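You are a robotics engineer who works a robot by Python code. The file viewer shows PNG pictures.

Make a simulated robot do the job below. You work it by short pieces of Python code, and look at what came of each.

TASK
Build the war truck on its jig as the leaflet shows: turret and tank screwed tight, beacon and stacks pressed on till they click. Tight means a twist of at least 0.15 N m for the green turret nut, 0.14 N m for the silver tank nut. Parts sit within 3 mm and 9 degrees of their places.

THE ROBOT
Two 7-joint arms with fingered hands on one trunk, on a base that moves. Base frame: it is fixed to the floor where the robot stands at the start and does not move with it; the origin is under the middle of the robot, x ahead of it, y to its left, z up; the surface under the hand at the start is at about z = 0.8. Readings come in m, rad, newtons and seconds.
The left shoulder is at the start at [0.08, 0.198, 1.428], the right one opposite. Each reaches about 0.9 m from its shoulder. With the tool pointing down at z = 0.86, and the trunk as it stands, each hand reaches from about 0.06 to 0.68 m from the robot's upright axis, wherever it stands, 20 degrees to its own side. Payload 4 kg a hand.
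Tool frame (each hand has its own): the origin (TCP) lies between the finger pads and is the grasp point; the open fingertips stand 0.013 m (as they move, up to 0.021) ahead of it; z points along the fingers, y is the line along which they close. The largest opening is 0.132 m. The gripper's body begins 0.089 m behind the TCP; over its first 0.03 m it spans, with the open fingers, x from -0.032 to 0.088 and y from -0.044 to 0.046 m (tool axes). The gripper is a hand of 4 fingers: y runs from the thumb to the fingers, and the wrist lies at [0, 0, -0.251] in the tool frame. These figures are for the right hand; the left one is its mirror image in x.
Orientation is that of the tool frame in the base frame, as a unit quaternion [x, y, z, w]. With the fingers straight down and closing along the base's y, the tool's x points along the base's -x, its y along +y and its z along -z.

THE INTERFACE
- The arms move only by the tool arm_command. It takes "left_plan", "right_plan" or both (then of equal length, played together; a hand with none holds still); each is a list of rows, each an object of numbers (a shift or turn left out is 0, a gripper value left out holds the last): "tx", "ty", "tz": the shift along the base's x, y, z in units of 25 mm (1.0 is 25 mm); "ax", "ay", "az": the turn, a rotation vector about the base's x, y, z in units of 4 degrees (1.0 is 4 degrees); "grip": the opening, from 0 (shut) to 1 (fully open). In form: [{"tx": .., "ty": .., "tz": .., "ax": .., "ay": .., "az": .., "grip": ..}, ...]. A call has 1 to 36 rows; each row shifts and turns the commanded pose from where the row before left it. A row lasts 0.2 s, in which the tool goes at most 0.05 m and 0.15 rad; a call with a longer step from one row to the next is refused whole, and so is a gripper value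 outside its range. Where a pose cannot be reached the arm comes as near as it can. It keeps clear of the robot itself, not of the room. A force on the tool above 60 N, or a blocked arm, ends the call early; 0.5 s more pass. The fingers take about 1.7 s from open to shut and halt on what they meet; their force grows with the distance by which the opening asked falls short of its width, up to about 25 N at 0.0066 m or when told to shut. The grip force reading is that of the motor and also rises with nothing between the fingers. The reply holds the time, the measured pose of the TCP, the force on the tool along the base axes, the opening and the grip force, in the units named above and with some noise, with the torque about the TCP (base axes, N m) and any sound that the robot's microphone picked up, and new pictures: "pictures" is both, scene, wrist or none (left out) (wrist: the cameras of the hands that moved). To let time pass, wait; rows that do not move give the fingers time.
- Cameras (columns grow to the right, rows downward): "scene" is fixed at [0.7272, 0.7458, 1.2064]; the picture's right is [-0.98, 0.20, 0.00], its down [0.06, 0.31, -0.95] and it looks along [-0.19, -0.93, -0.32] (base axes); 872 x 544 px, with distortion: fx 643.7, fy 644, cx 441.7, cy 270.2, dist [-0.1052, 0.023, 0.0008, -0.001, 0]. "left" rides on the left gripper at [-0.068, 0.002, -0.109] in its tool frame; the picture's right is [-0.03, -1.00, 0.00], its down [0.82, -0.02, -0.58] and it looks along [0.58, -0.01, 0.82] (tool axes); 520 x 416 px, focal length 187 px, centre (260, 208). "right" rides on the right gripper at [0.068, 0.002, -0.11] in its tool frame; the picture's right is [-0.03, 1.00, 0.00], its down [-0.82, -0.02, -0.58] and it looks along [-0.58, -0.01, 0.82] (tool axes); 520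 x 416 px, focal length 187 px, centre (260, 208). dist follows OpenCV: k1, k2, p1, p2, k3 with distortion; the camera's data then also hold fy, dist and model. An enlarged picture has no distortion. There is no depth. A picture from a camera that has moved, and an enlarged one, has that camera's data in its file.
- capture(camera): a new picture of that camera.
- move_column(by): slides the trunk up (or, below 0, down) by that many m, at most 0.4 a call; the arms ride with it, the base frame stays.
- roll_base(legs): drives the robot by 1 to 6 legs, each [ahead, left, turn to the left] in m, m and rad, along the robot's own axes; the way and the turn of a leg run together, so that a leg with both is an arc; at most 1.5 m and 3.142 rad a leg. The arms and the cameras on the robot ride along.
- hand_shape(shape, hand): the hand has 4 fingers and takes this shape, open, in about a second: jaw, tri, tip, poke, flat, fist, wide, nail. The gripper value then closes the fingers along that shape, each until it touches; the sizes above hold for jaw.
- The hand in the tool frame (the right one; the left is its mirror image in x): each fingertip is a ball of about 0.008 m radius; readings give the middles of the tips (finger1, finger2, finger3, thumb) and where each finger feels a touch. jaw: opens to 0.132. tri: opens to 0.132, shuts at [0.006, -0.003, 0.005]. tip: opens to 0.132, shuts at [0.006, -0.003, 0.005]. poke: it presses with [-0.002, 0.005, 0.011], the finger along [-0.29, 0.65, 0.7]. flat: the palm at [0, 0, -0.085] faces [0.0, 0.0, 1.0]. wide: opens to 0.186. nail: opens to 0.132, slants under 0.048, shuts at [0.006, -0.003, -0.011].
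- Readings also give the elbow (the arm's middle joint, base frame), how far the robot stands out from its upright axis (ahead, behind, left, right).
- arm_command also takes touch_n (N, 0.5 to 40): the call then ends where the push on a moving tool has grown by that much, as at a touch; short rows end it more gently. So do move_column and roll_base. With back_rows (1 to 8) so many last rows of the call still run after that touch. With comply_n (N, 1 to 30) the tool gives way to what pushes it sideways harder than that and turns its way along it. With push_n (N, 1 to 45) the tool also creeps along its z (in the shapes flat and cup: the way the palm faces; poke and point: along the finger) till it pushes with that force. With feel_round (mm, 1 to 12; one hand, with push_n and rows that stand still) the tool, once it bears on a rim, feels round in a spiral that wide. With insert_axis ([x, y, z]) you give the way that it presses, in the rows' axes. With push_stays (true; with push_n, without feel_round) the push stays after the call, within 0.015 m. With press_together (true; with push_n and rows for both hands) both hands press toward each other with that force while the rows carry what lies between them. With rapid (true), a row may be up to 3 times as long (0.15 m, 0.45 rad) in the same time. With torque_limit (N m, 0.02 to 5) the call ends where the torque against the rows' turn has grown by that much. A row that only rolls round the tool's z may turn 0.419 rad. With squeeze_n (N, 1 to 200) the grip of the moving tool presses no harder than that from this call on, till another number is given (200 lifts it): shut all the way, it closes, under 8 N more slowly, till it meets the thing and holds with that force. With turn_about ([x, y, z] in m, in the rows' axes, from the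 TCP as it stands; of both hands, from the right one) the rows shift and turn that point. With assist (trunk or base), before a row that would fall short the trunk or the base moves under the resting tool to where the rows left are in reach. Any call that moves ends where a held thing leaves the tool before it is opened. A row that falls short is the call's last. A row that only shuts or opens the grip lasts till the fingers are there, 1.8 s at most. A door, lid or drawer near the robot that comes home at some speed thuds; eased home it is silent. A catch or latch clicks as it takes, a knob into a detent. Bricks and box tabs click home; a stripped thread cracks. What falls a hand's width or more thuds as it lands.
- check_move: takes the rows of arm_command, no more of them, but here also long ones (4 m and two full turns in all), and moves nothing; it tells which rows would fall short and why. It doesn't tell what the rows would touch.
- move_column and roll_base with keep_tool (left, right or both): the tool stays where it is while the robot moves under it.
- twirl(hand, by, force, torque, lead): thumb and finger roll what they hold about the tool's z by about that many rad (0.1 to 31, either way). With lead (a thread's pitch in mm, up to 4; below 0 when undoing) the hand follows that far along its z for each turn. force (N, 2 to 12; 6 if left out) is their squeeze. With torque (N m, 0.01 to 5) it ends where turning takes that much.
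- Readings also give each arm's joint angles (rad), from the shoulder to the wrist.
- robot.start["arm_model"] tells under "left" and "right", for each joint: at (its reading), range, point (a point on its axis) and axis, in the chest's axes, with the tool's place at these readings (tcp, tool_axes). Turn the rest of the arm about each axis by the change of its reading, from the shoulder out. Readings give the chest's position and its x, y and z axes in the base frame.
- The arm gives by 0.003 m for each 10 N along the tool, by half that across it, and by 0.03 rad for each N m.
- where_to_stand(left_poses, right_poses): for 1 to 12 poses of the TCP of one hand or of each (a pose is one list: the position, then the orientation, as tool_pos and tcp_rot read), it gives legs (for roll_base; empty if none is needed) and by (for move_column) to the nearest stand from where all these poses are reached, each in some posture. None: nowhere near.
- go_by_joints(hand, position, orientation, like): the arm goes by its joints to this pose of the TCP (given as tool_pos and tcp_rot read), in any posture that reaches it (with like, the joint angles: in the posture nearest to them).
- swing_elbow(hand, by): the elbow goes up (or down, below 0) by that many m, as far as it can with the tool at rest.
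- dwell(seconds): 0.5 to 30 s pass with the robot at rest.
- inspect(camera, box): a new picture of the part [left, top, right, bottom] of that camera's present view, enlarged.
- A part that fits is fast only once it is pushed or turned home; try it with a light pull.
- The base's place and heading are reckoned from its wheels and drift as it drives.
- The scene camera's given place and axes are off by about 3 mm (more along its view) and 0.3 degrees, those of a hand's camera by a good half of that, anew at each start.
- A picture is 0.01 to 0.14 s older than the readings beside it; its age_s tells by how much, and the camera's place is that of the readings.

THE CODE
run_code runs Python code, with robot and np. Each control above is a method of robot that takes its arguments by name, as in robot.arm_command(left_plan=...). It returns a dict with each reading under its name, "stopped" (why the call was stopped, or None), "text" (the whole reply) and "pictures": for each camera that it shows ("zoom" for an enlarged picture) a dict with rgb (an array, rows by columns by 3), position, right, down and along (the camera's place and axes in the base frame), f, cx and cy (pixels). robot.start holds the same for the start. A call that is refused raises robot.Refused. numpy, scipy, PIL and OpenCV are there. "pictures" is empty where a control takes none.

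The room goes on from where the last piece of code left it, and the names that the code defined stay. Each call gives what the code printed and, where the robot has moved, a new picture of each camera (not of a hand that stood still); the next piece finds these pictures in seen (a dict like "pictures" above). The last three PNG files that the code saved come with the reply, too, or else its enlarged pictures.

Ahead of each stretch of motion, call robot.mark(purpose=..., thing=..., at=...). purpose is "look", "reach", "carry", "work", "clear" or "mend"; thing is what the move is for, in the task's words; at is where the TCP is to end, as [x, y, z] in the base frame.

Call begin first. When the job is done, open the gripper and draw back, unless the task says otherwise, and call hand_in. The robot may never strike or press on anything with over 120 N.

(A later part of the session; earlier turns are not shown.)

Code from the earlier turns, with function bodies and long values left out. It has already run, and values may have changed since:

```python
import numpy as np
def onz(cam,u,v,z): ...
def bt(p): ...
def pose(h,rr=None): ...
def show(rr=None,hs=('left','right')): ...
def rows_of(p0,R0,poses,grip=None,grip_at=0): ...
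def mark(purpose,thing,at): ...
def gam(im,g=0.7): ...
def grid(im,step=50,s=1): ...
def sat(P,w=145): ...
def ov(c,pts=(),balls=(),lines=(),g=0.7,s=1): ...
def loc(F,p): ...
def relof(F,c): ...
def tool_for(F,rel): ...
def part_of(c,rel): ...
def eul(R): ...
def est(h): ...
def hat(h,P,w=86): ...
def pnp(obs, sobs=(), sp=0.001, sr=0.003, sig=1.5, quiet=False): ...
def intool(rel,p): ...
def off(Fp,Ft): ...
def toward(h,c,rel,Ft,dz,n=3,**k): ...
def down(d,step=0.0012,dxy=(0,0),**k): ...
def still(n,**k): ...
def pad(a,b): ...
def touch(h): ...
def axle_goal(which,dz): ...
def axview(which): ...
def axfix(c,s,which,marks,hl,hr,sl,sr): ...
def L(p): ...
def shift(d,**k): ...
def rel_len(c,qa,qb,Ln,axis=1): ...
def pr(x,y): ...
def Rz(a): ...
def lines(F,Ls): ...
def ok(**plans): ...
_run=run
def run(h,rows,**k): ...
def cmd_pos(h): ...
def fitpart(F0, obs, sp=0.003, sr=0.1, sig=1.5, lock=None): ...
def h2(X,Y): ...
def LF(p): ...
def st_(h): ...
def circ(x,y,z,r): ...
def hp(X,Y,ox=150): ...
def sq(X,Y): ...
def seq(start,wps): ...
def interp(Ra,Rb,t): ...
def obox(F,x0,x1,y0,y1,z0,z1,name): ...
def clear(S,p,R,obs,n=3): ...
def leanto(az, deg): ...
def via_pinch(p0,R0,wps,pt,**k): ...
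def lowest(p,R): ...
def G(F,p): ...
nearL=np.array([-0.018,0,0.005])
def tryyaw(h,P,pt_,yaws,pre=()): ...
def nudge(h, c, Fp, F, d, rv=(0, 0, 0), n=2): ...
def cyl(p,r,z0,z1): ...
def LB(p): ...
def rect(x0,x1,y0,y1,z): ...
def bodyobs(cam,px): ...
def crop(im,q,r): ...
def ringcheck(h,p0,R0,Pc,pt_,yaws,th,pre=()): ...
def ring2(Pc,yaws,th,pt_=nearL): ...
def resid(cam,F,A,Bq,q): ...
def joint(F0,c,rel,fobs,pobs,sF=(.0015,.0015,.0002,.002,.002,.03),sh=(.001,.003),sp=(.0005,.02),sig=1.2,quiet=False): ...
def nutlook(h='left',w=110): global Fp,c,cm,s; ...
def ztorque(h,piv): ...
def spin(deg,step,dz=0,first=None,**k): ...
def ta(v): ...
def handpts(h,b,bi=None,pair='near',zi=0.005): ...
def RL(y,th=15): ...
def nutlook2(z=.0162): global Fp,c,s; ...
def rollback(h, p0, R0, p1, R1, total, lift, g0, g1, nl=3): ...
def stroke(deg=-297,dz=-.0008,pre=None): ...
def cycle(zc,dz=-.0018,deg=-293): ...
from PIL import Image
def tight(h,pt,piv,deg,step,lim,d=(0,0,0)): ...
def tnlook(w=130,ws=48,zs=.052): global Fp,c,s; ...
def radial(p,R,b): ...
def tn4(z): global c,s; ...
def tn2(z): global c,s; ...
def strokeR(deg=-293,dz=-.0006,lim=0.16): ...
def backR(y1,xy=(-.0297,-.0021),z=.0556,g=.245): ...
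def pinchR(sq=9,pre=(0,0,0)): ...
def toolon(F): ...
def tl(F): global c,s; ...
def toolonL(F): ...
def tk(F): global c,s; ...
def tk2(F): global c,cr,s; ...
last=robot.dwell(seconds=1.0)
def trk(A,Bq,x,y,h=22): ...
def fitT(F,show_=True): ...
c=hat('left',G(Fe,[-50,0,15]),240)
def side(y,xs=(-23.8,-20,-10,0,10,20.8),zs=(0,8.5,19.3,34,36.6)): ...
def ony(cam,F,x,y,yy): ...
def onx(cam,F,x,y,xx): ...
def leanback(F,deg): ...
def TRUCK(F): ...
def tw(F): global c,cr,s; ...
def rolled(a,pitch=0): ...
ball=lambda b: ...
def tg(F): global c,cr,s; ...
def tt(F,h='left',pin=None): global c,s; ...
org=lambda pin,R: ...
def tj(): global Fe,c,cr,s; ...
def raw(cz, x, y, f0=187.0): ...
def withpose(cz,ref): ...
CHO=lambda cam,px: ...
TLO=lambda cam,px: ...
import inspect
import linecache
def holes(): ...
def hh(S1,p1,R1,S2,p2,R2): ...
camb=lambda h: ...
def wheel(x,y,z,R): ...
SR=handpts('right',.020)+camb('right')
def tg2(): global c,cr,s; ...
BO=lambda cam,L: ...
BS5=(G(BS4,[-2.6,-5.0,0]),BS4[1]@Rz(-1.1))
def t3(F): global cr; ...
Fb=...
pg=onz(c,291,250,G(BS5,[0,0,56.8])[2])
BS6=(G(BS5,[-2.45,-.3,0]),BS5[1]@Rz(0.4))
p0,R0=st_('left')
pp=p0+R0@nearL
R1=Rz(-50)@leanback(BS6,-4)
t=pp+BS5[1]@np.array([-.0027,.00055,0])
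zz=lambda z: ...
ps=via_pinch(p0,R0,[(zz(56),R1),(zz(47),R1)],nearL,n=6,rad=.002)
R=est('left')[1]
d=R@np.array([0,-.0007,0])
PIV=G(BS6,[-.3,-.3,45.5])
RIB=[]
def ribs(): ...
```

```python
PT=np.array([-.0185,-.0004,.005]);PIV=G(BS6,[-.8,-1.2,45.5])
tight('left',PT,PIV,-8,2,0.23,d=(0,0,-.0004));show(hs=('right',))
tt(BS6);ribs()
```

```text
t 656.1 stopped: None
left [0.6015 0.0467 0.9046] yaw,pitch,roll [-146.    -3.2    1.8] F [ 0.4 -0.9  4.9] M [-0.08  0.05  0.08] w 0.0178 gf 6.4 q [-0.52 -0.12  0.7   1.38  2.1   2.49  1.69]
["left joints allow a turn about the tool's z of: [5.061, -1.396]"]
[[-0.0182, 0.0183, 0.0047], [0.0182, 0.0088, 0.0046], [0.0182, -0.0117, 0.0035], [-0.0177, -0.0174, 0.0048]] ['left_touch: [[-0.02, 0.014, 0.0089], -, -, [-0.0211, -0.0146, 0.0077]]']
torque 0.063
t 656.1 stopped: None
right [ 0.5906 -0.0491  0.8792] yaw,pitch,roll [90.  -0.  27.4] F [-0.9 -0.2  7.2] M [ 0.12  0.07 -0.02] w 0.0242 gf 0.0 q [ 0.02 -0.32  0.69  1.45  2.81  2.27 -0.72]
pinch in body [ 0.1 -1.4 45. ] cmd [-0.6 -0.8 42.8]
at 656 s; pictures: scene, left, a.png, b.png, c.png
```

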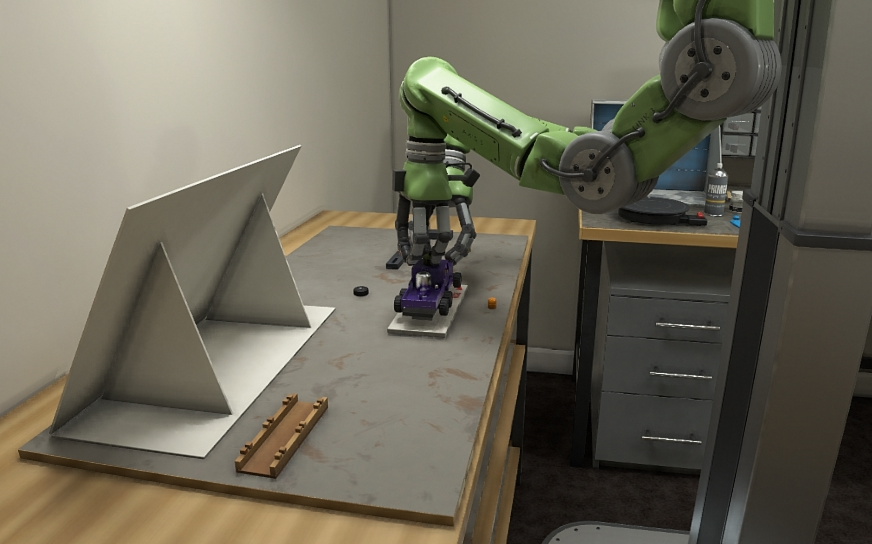

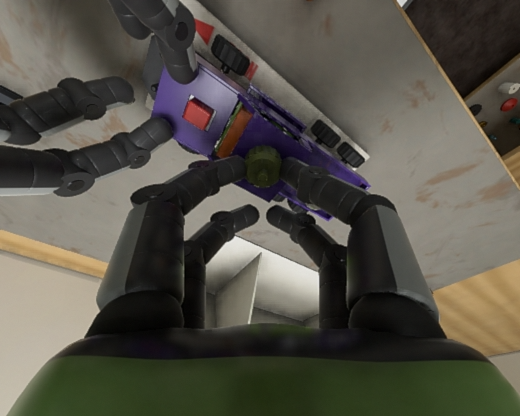

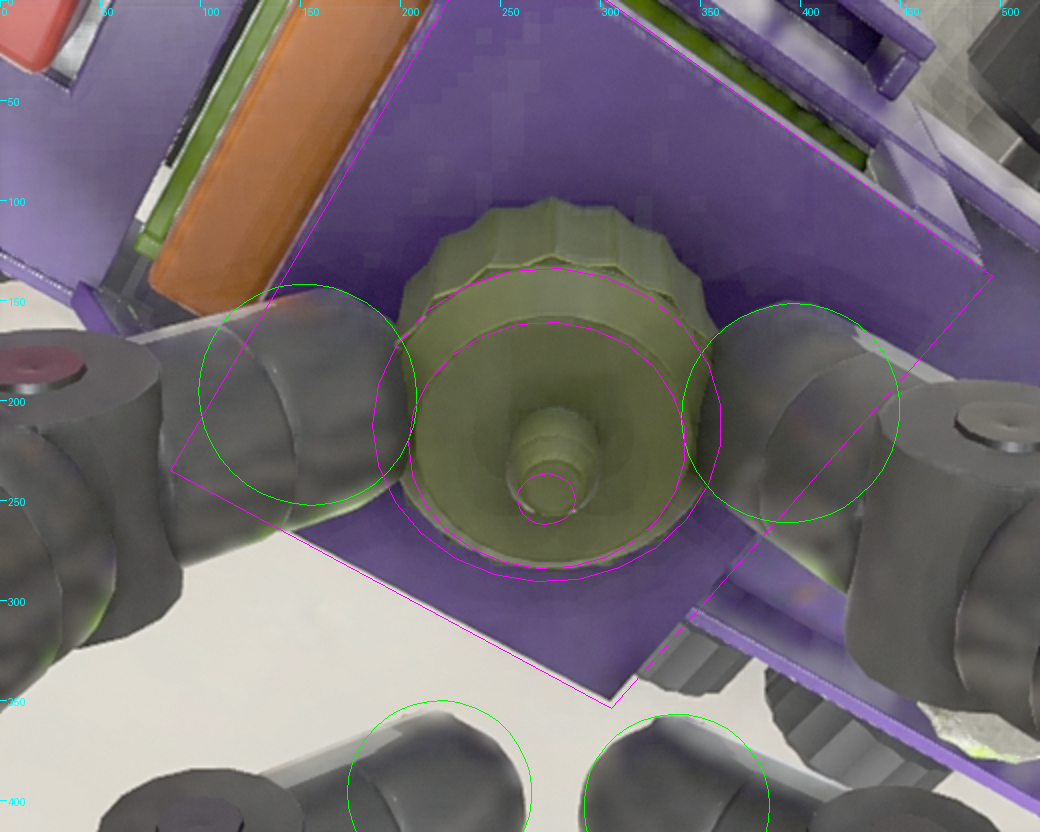

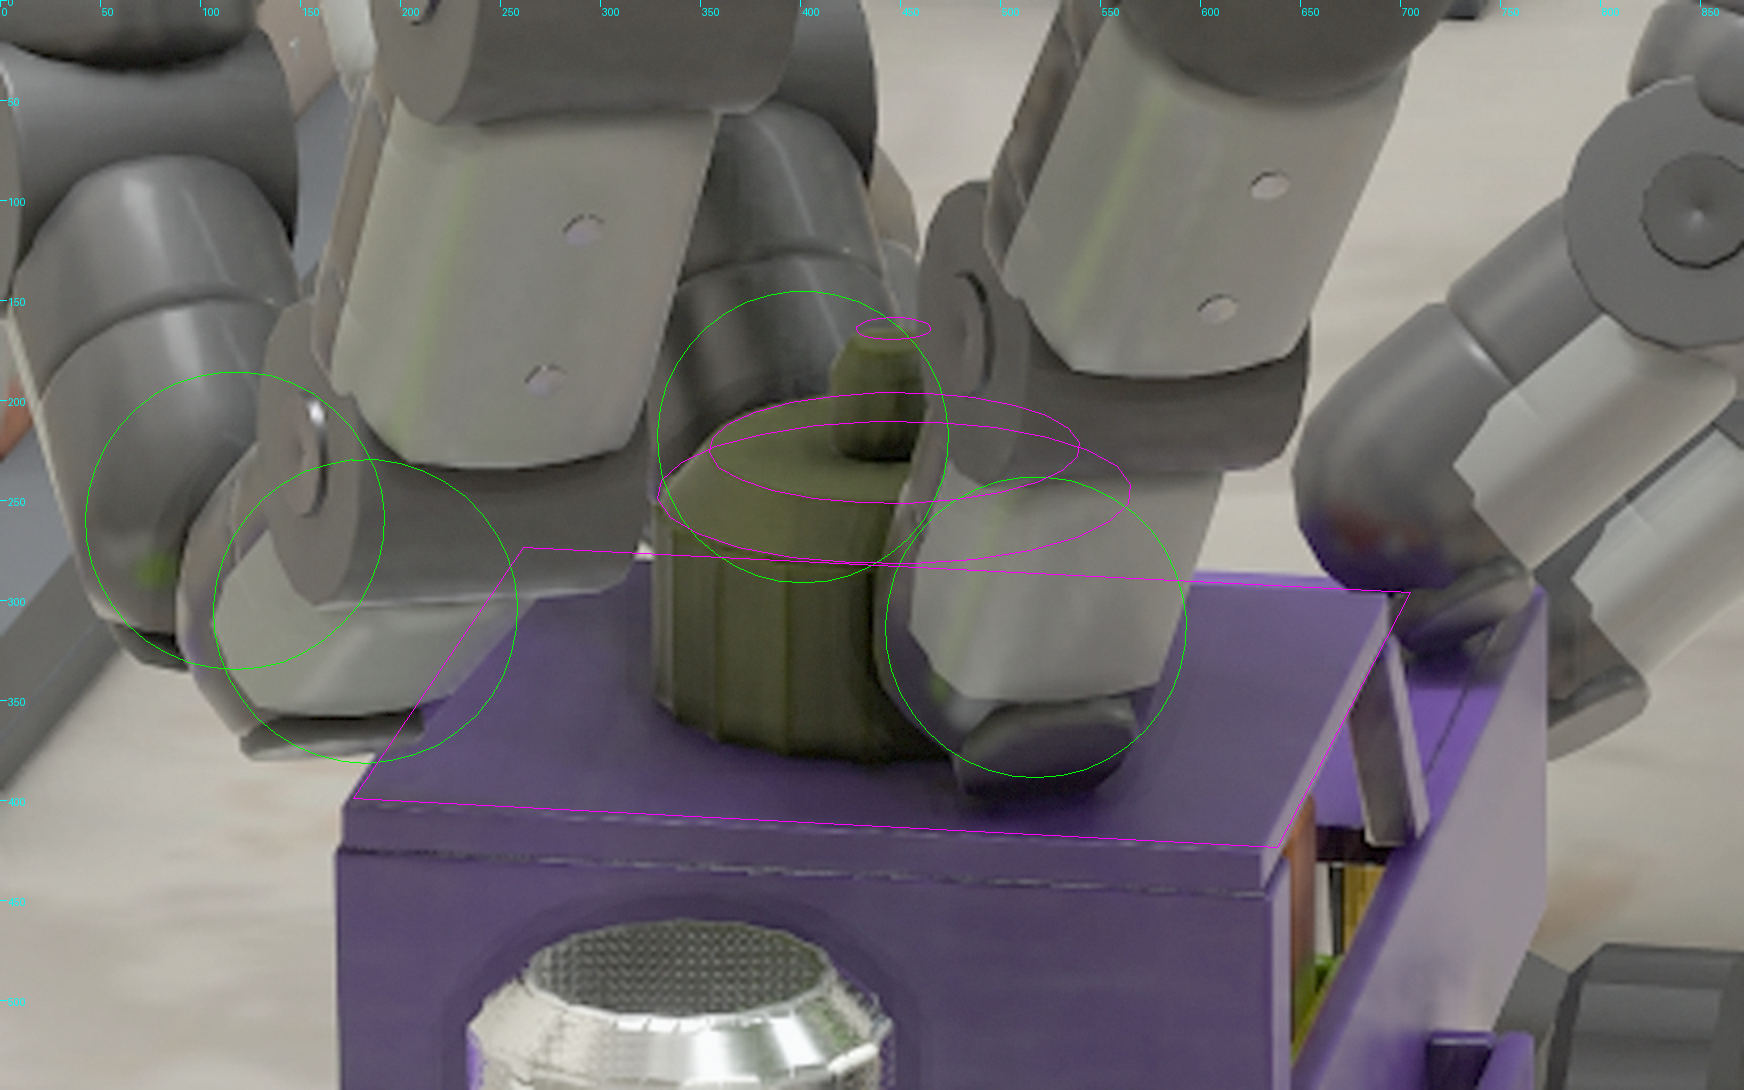

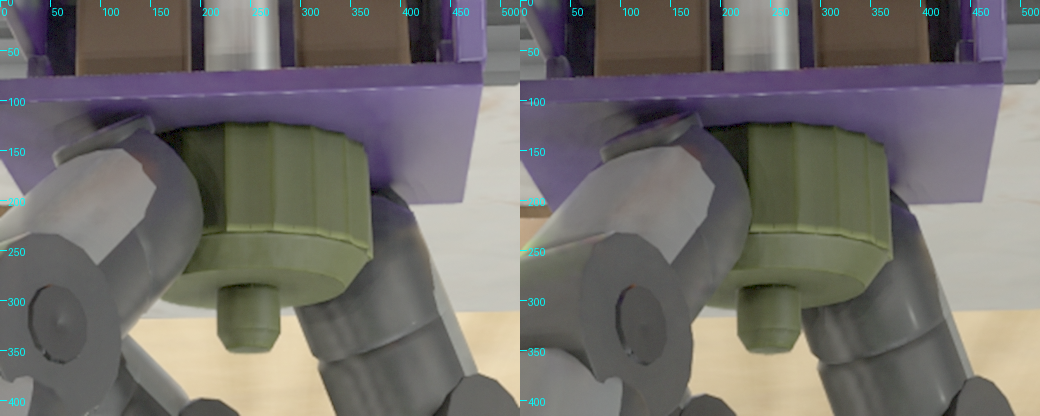

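```python
run('left',[shift([0,0,-.001])]+still(1,grip=.010/.132)+still(1),squeeze_n=21);touch('left');print('torque',round(ztorque('left',PIV),3))
T=np.array(last['left_fingertips'])
if T[[0,3],2].min()>.002 and T[0,1]>.015 and T[3,1]<-.015:
    tight('left',PT,PIV,-10,2,0.24);show(hs=('right',))
tt(BS6);ribs()
```

```text
t 657.1 stopped: None
left [0.6021 0.0467 0.9041] yaw,pitch,roll [-146.    -3.1    1.8] F [-2.3  0.2  7. ] M [-0.02  0.22 -0.02] w 0.0168 gf 21.3 q [-0.52 -0.12  0.69  1.38  2.1   2.49  1.68]
["left joints allow a turn about the tool's z of: [5.061, -1.396]"]
[[-0.0183, 0.0159, 0.0037], [0.0183, 0.0039, 0.001], [0.018, -0.0052, 0.0014], [-0.0193, -0.0155, 0.0031]] ['left_touch: [[-0.0185, 0.0122, 0.0044], -, -, [-0.0198, -0.0144, 0.0064]]']
torque 0.003
t 658.6 stopped: None
left [0.6033 0.0453 0.9044] yaw,pitch,roll [-155.8   -3.6    1.2] F [-0.3  0.8  7.8] M [-0.11  0.17 -0.01] w 0.0151 gf 19.7 q [-0.52 -0.12  0.7   1.37  2.14  2.46  1.54]
["left joints allow a turn about the tool's z of: [4.887, -1.571]"]
[[-0.0183, 0.0144, 0.004], [0.0178, 0.0024, 0.0003], [0.0188, -0.0049, 0.001], [-0.0178, -0.0136, 0.0037]] ['left_touch: [[-0.0191, 0.0128, 0.0066], -, -, [-0.019, -0.0134, 0.0052]]']
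torque 0.006
t 658.6 stopped: None
right [ 0.5907 -0.0491  0.8794] yaw,pitch,roll [90.  -0.  27.4] F [-1.2 -0.4  8.7] M [0.17 0.05 0.01] w 0.0237 gf 0.1 q [ 0.02 -0.32  0.69  1.45  2.81  2.27 -0.71]
pinch in body [-0.7 -0.2 44.4] cmd [-1.  -1.  41.6]
at 659 s; pictures: scene, left, a.png, b.png, c.png
```

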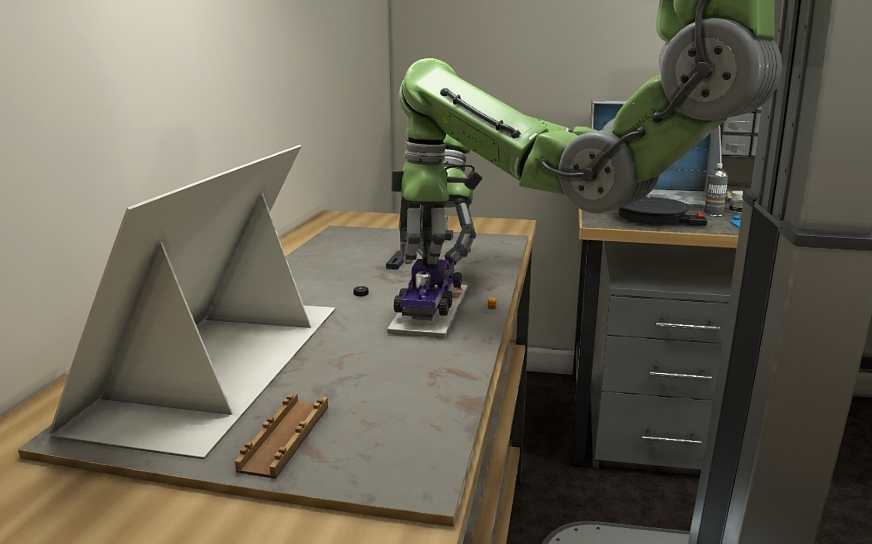

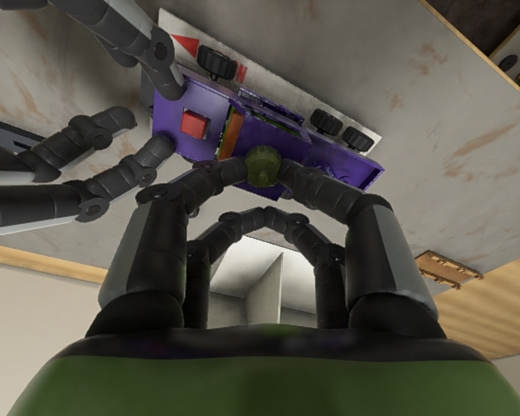

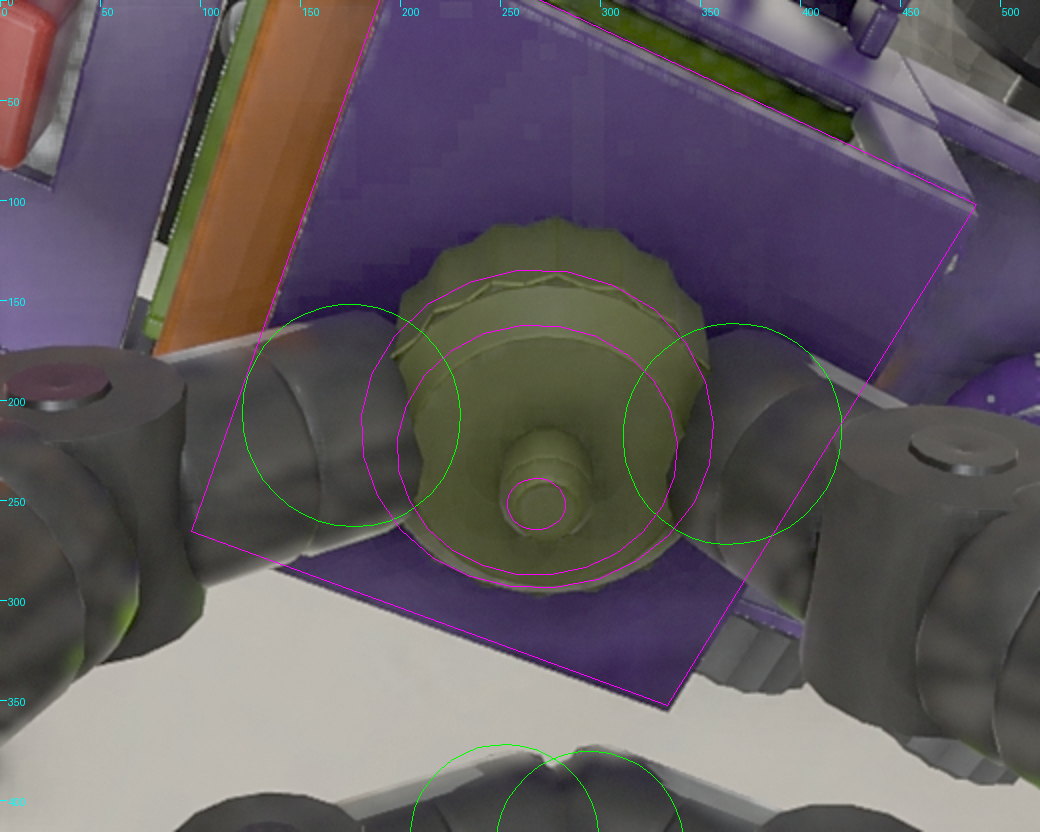

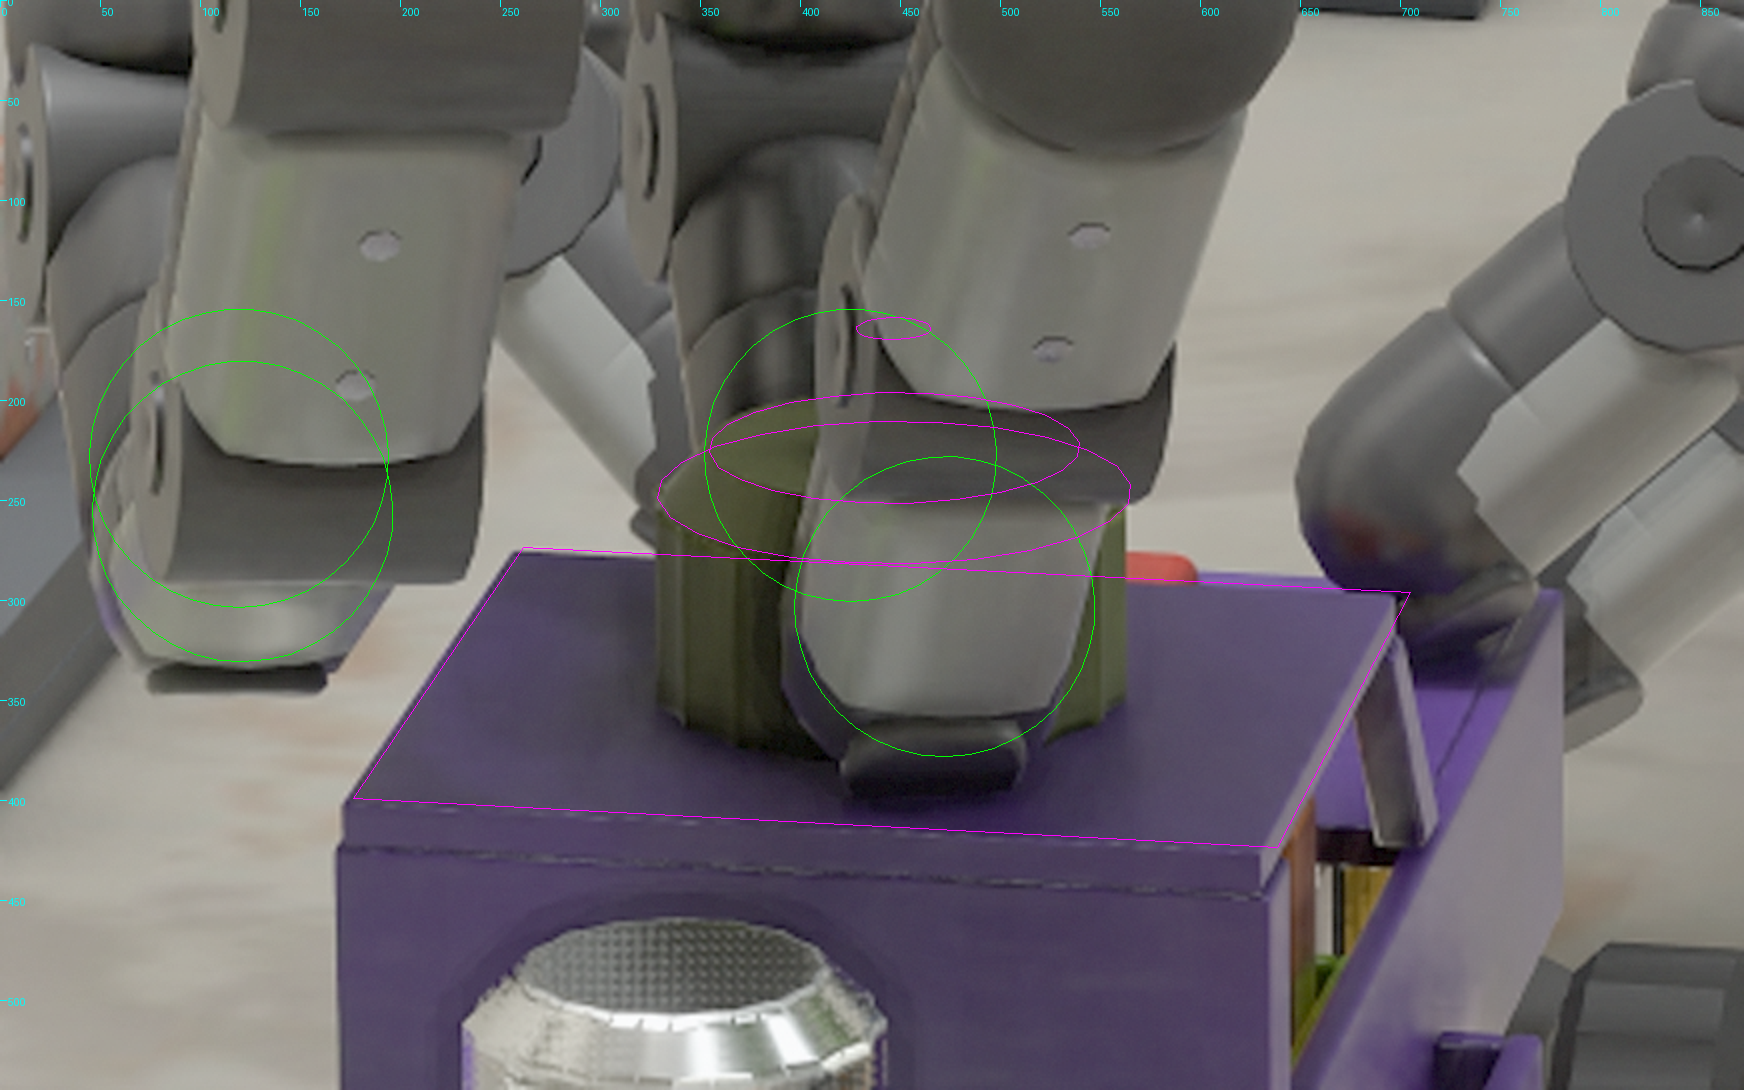

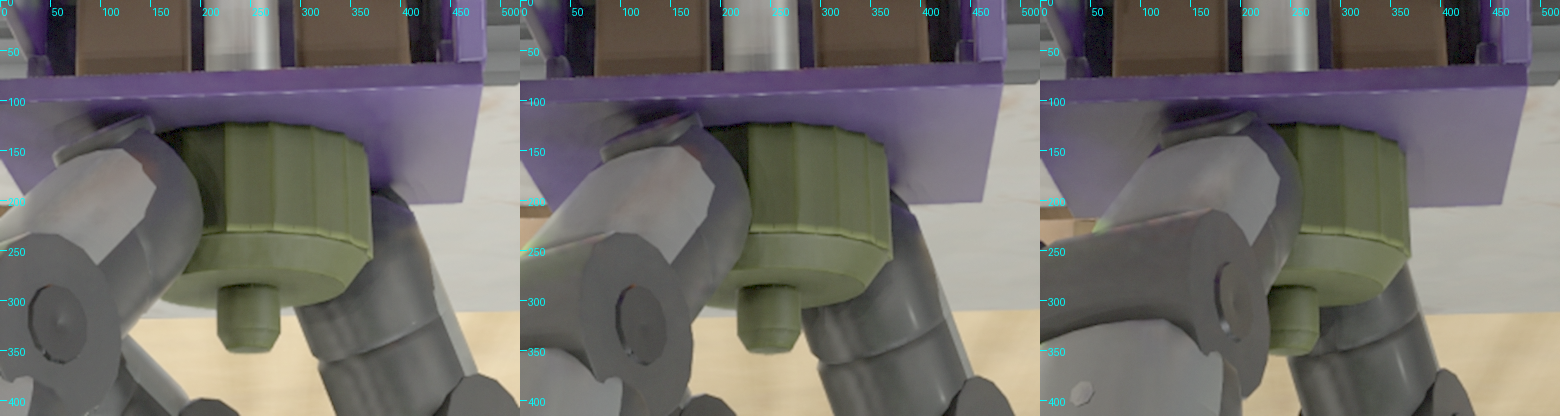

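```python
def tight2(deg,step,lim,sq=None,d=(0,0,0),pre=0):
    offv=pose('left')[1]@PT;n=int(round(abs(deg)/step))
    rows=still(pre)+[dict(shift(np.array(d)/2*(i<2)),az=float(np.sign(deg)*step/4)) for i in range(n)]
    t=robot.check_move(left_plan=rows,turn_about=ta(offv))['text'];assert t.startswith('every'),t
    k={} if sq is None else dict(squeeze_n=sq)
    _run('left',rows,turn_about=ta(offv),torque_limit=lim,**k);touch('left');print('torque',round(ztorque('left',PIV),3),'right F',bt(last['right_wrist_force']).round(1))
pl,Rl=st_('left');pr,Rr=st_('right')
print([hh(handpts('left',.016,.004)+camb('left'),PIV+Rz(-a)@(pl-PIV),Rz(-a)@Rl,SR,pr,Rr)[0] for a in(0,20,40,60,80,100,120)])
tight2(-24,2,0.14,sq=14,pre=1)
tt(BS6);ribs()
```

```text
[np.float64(30.4), np.float64(30.7), np.float64(28.7), np.float64(25.4), np.float64(23.9), np.float64(23.5), np.float64(21.9)]
t 662.2 stopped: None
left [0.6045 0.0376 0.9037] yaw,pitch,roll [-179.8   -4.    -0. ] F [ 0.6 -0.6  3.7] M [-0.05  0.09  0.04] w 0.0116 gf 8.8 q [-0.53 -0.14  0.74  1.34  2.19  2.41  1.17]
["left joints allow a turn about the tool's z of: [4.363, -1.92]"]
[[-0.0176, 0.0165, 0.0048], [0.0184, 0.0033, 0.0021], [0.0185, -0.0054, 0.0023], [-0.0183, -0.0134, 0.0048]] ['left_touch: [[-0.0176, 0.0145, 0.0073], -, -, [-0.0181, -0.0132, 0.0057]]']
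torque 0.03 right F [0.8 1.7 5.1]
pinch in body [-0.2 -1.2 43.6] cmd [-1.  -1.  41.8]
at 662 s; pictures: scene, left, a.png, b.png, c.png
```

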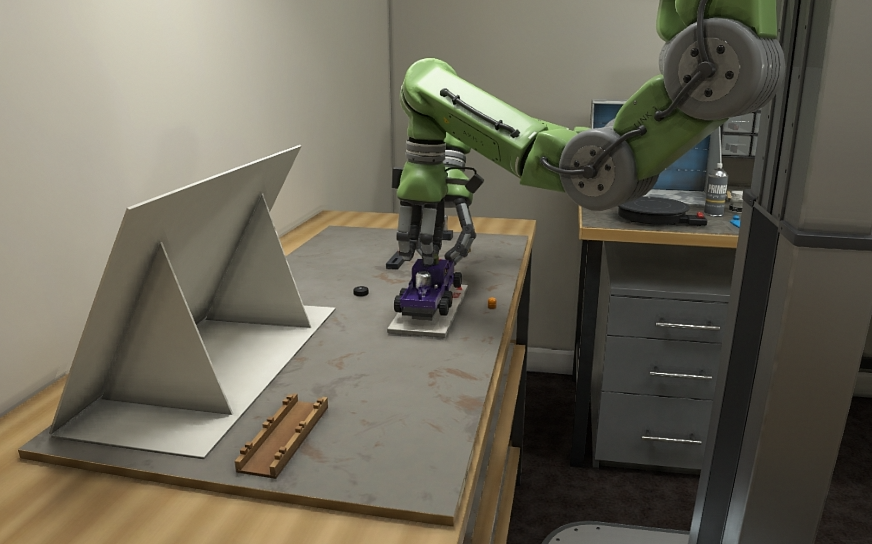

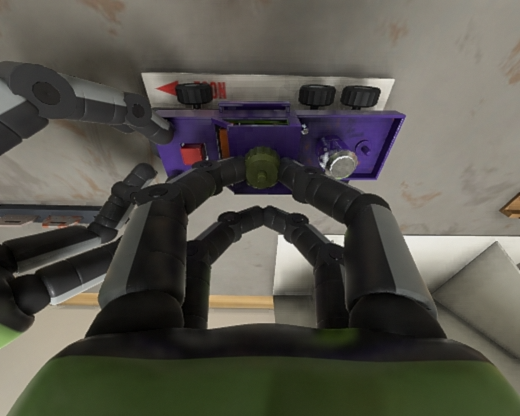

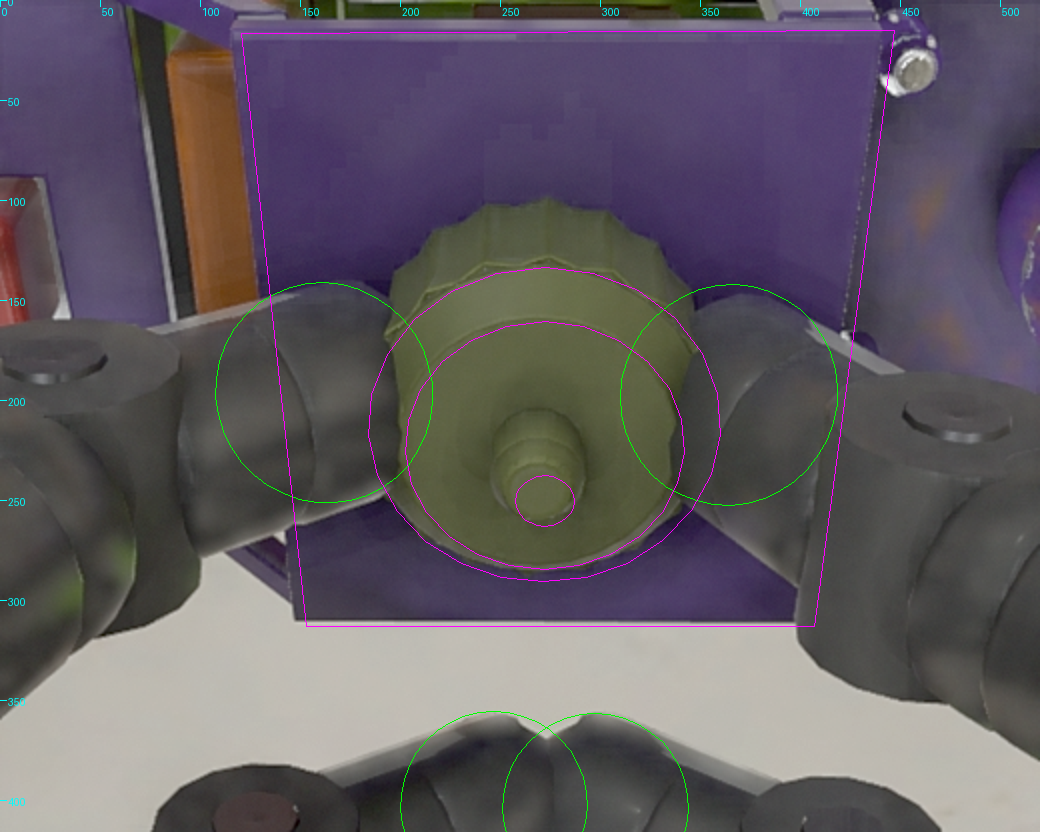

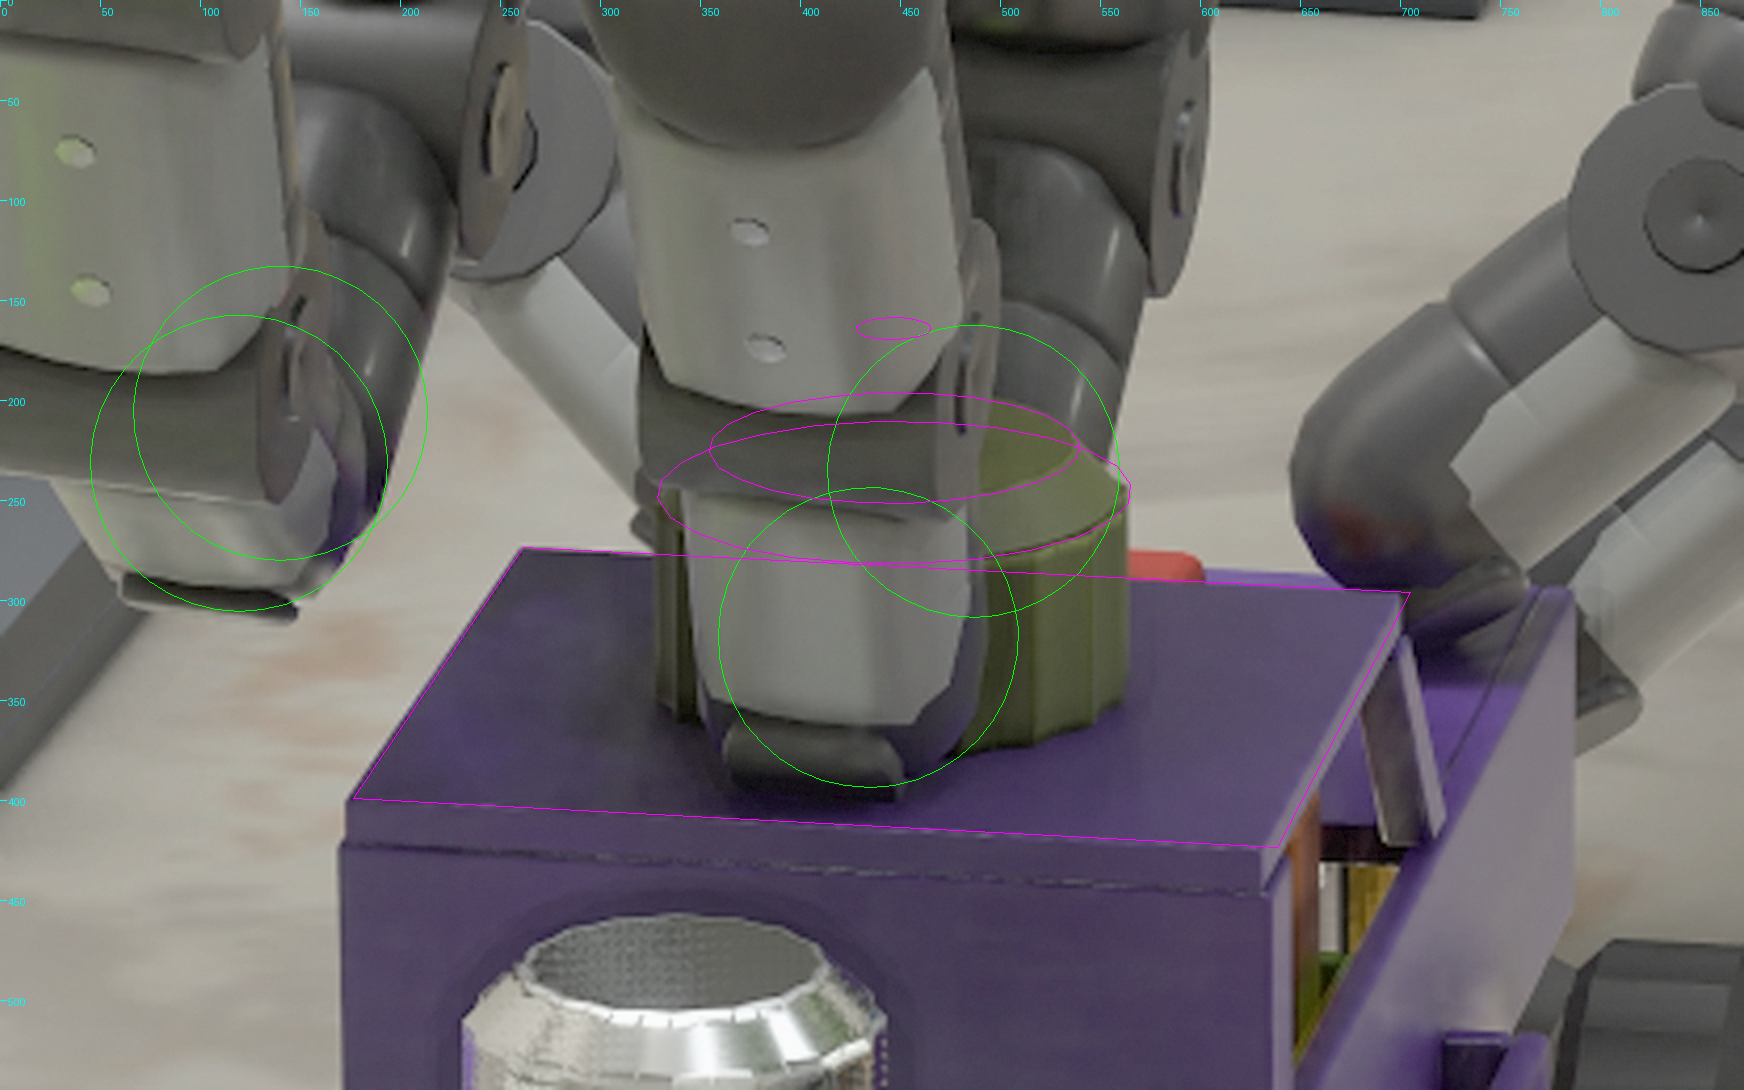

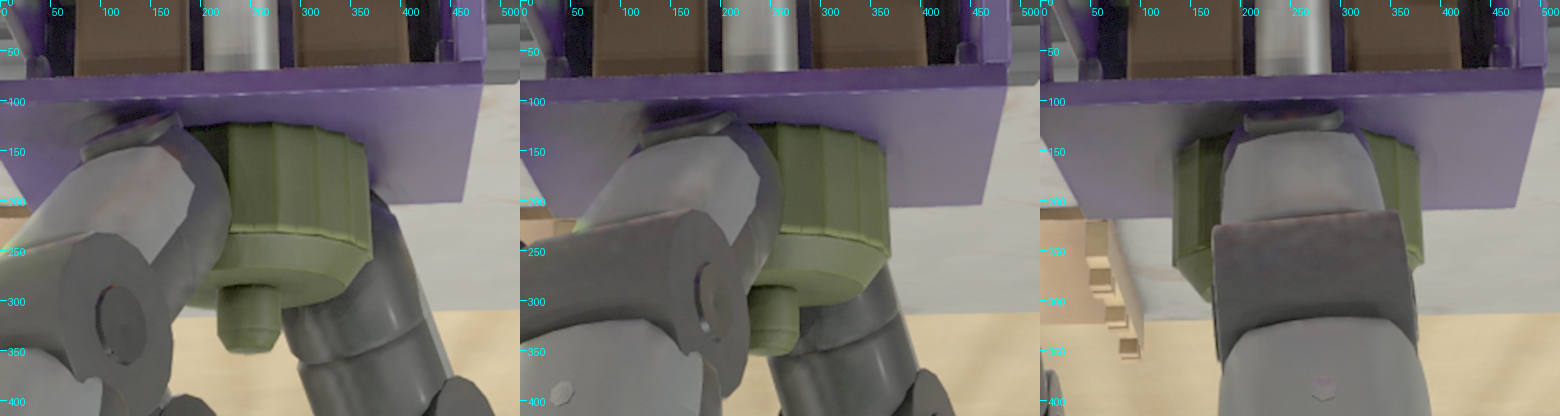

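```python
LR=[hat('left',G(BS6,[0,0,45]),64)]
def lribs():
    LR.append(hat('left',G(BS6,[0,0,45]),64));W=Image.new('RGB',(1560,624))
    for i,z in enumerate(LR[-2:]): W.paste(grid(gam(z['rgb'],.55),s=1).resize((780,624),Image.LANCZOS),(780*i,0))
    W.save('a.png')
tight2(-34,2.6,0.13)
lribs();ov(sat(G(BS6,[0,0,43]),60),s=1,g=.6).save('b.png');ribs()
```

```text
t 665.5 stopped: None
left [0.5978 0.0304 0.9045] yaw,pitch,roll [146.2  -2.9  -2.1] F [-13.5   9.2  19. ] M [ 0.46  0.22 -0.15] w 0.0095 gf 3.8 q [-0.52 -0.18  0.82  1.29  2.26  2.37  0.61]
["left joints allow a turn about the tool's z of: [3.84, -2.443]"]
[[-0.0178, 0.0152, 0.0051], [0.0179, 0.0042, 0.002], [0.0183, -0.0062, 0.003], [-0.0192, -0.0132, 0.005]] ['left_touch: [[-0.0196, 0.0131, 0.0093], -, -, [-0.0185, -0.0106, 0.0057]]']
torque -0.157 right F [-0.8 -3.9 15.8]
at 668 s; pictures: scene, left, a.png, b.png, c.png
```

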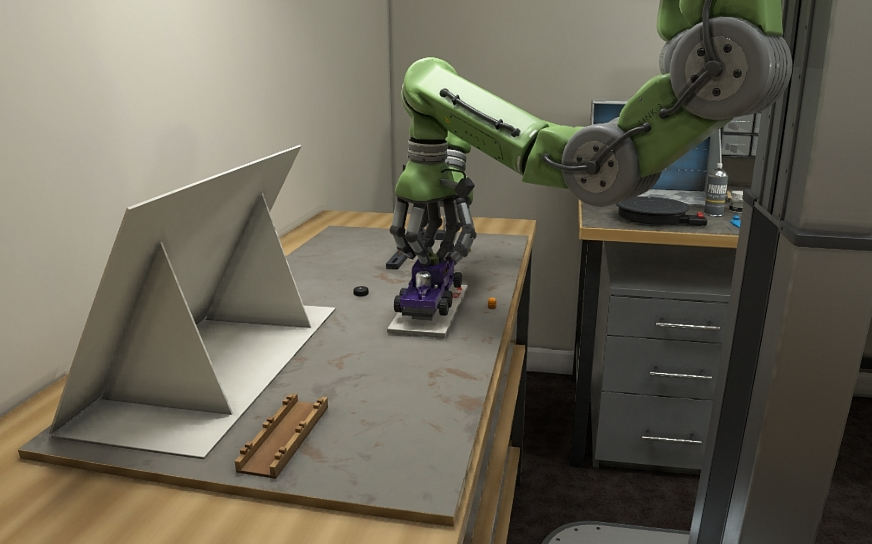

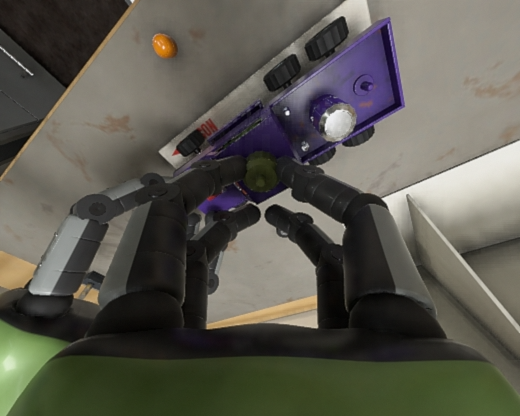

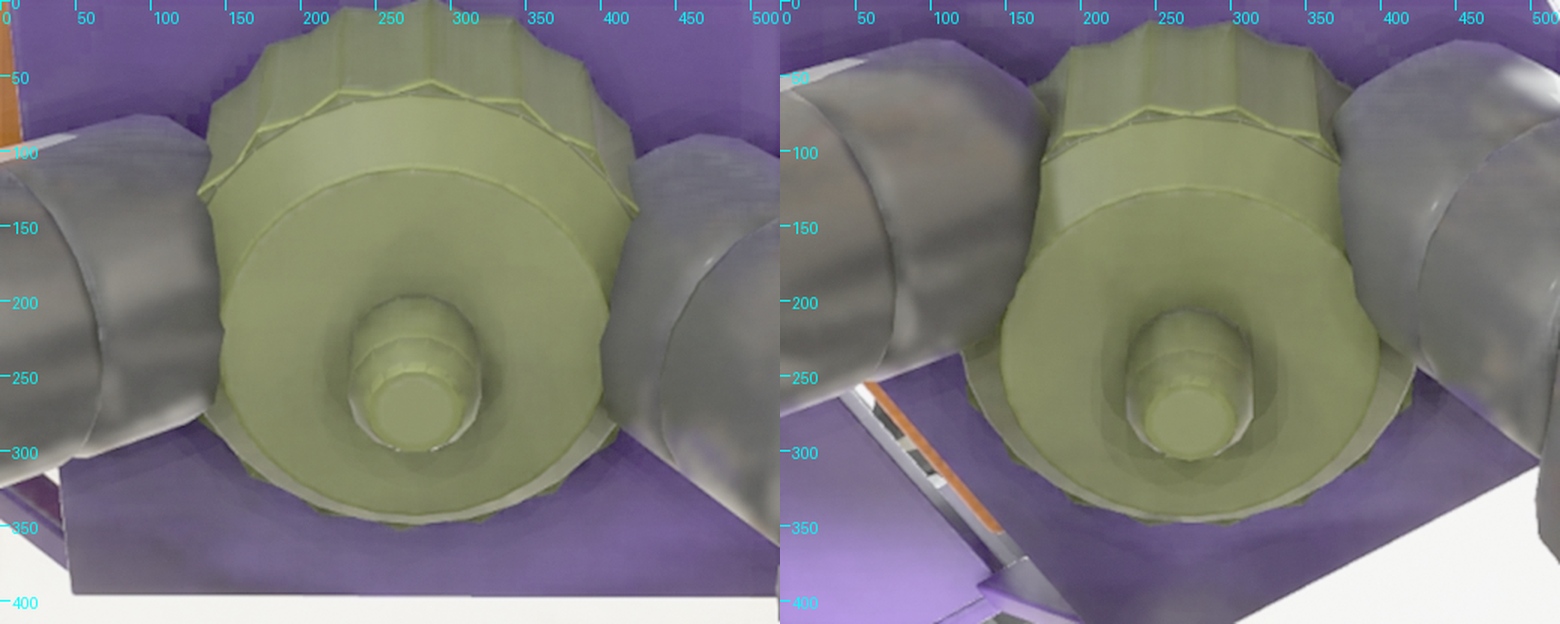

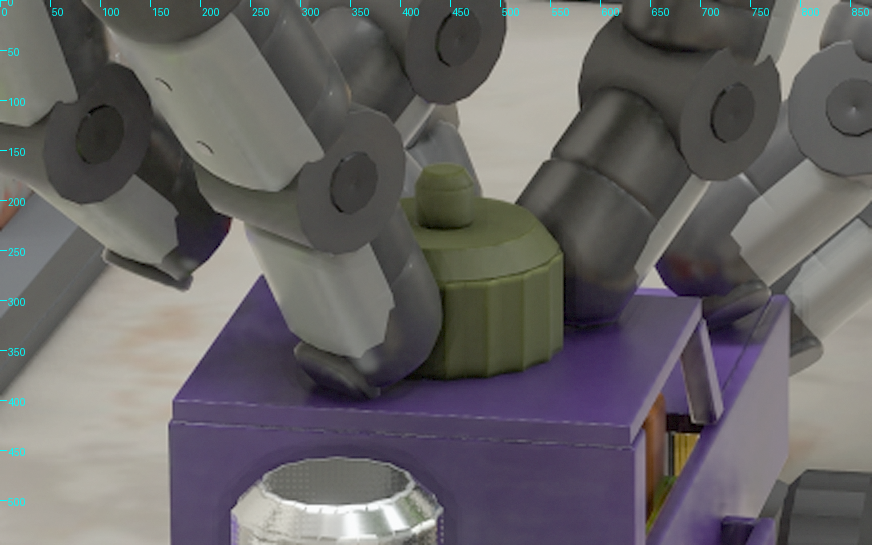

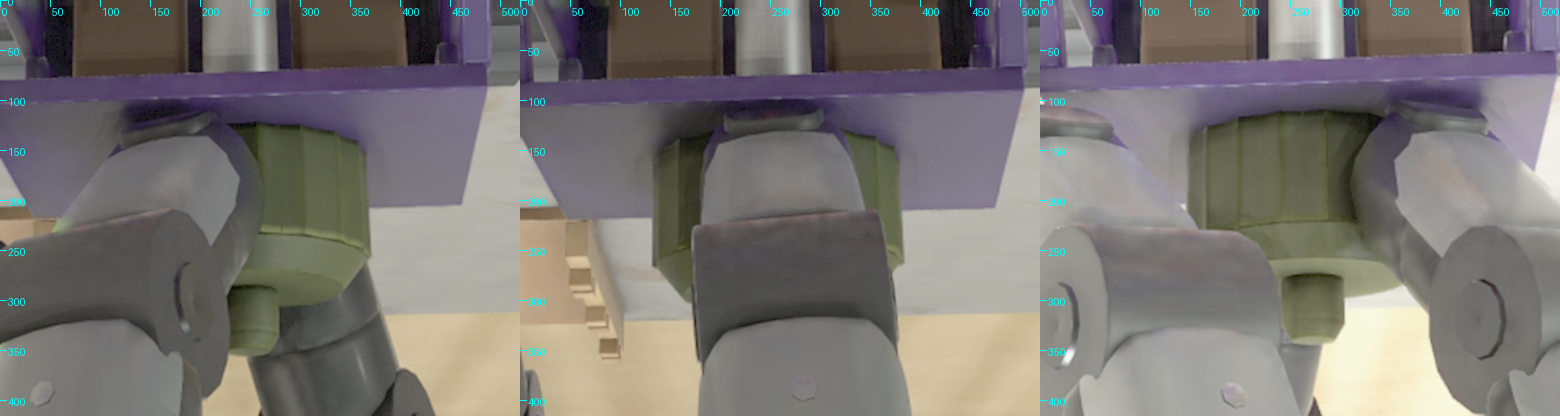

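```python
mark('mend','turret nut',cmd_pos('left')+[0,0,.005])
run('left',[shift([0,0,.002],grip=.033/.132),shift([0,0,.002]),shift([0,0,.001])]+still(3));touch('left');show(hs=('right',));touch('right');print(last.get('left_mean force'),last.get('right_mean force'))
t3(BS6)
```

```text
t 671.4 stopped: None
left [0.6011 0.0286 0.9084] yaw,pitch,roll [146.3  -3.3  -2.5] F [-0.7  0.2 -0.2] M [-0.    0.01 -0.01] w 0.0333 gf 0.0 q [-0.52 -0.18  0.82  1.29  2.26  2.37  0.61]
["left joints allow a turn about the tool's z of: [3.84, -2.618]"]
[[-0.0179, 0.0252, 0.0052], [0.0182, 0.0231, 0.0052], [0.018, -0.0236, 0.0055], [-0.0186, -0.024, 0.005]] []
t 671.4 stopped: None
right [ 0.5902 -0.047   0.8783] yaw,pitch,roll [90.   0.1 27.4] F [-1.1  1.1  5.5] M [0.15 0.01 0.02] w 0.024 gf 0.0 q [ 0.02 -0.32  0.69  1.45  2.81  2.27 -0.72]
[[0.0174, 0.0205, 0.005], [-0.018, 0.0206, 0.0053], [-0.0174, -0.0203, 0.0055], [0.0195, -0.02, 0.006]] ['right_touch: [-, [-0.0147, 0.0189, 0.0142], [-0.0132, -0.0195, 0.0137], -]']
[-0.05, 0.12, 0.03] [-0.26, -0.21, 7.71]
pinch in body [-1.4 -1.5 47.8] cmd [-0.4 -1.3 46.9]
at 672 s; pictures: scene, left, a.png, b.png, c.png
```

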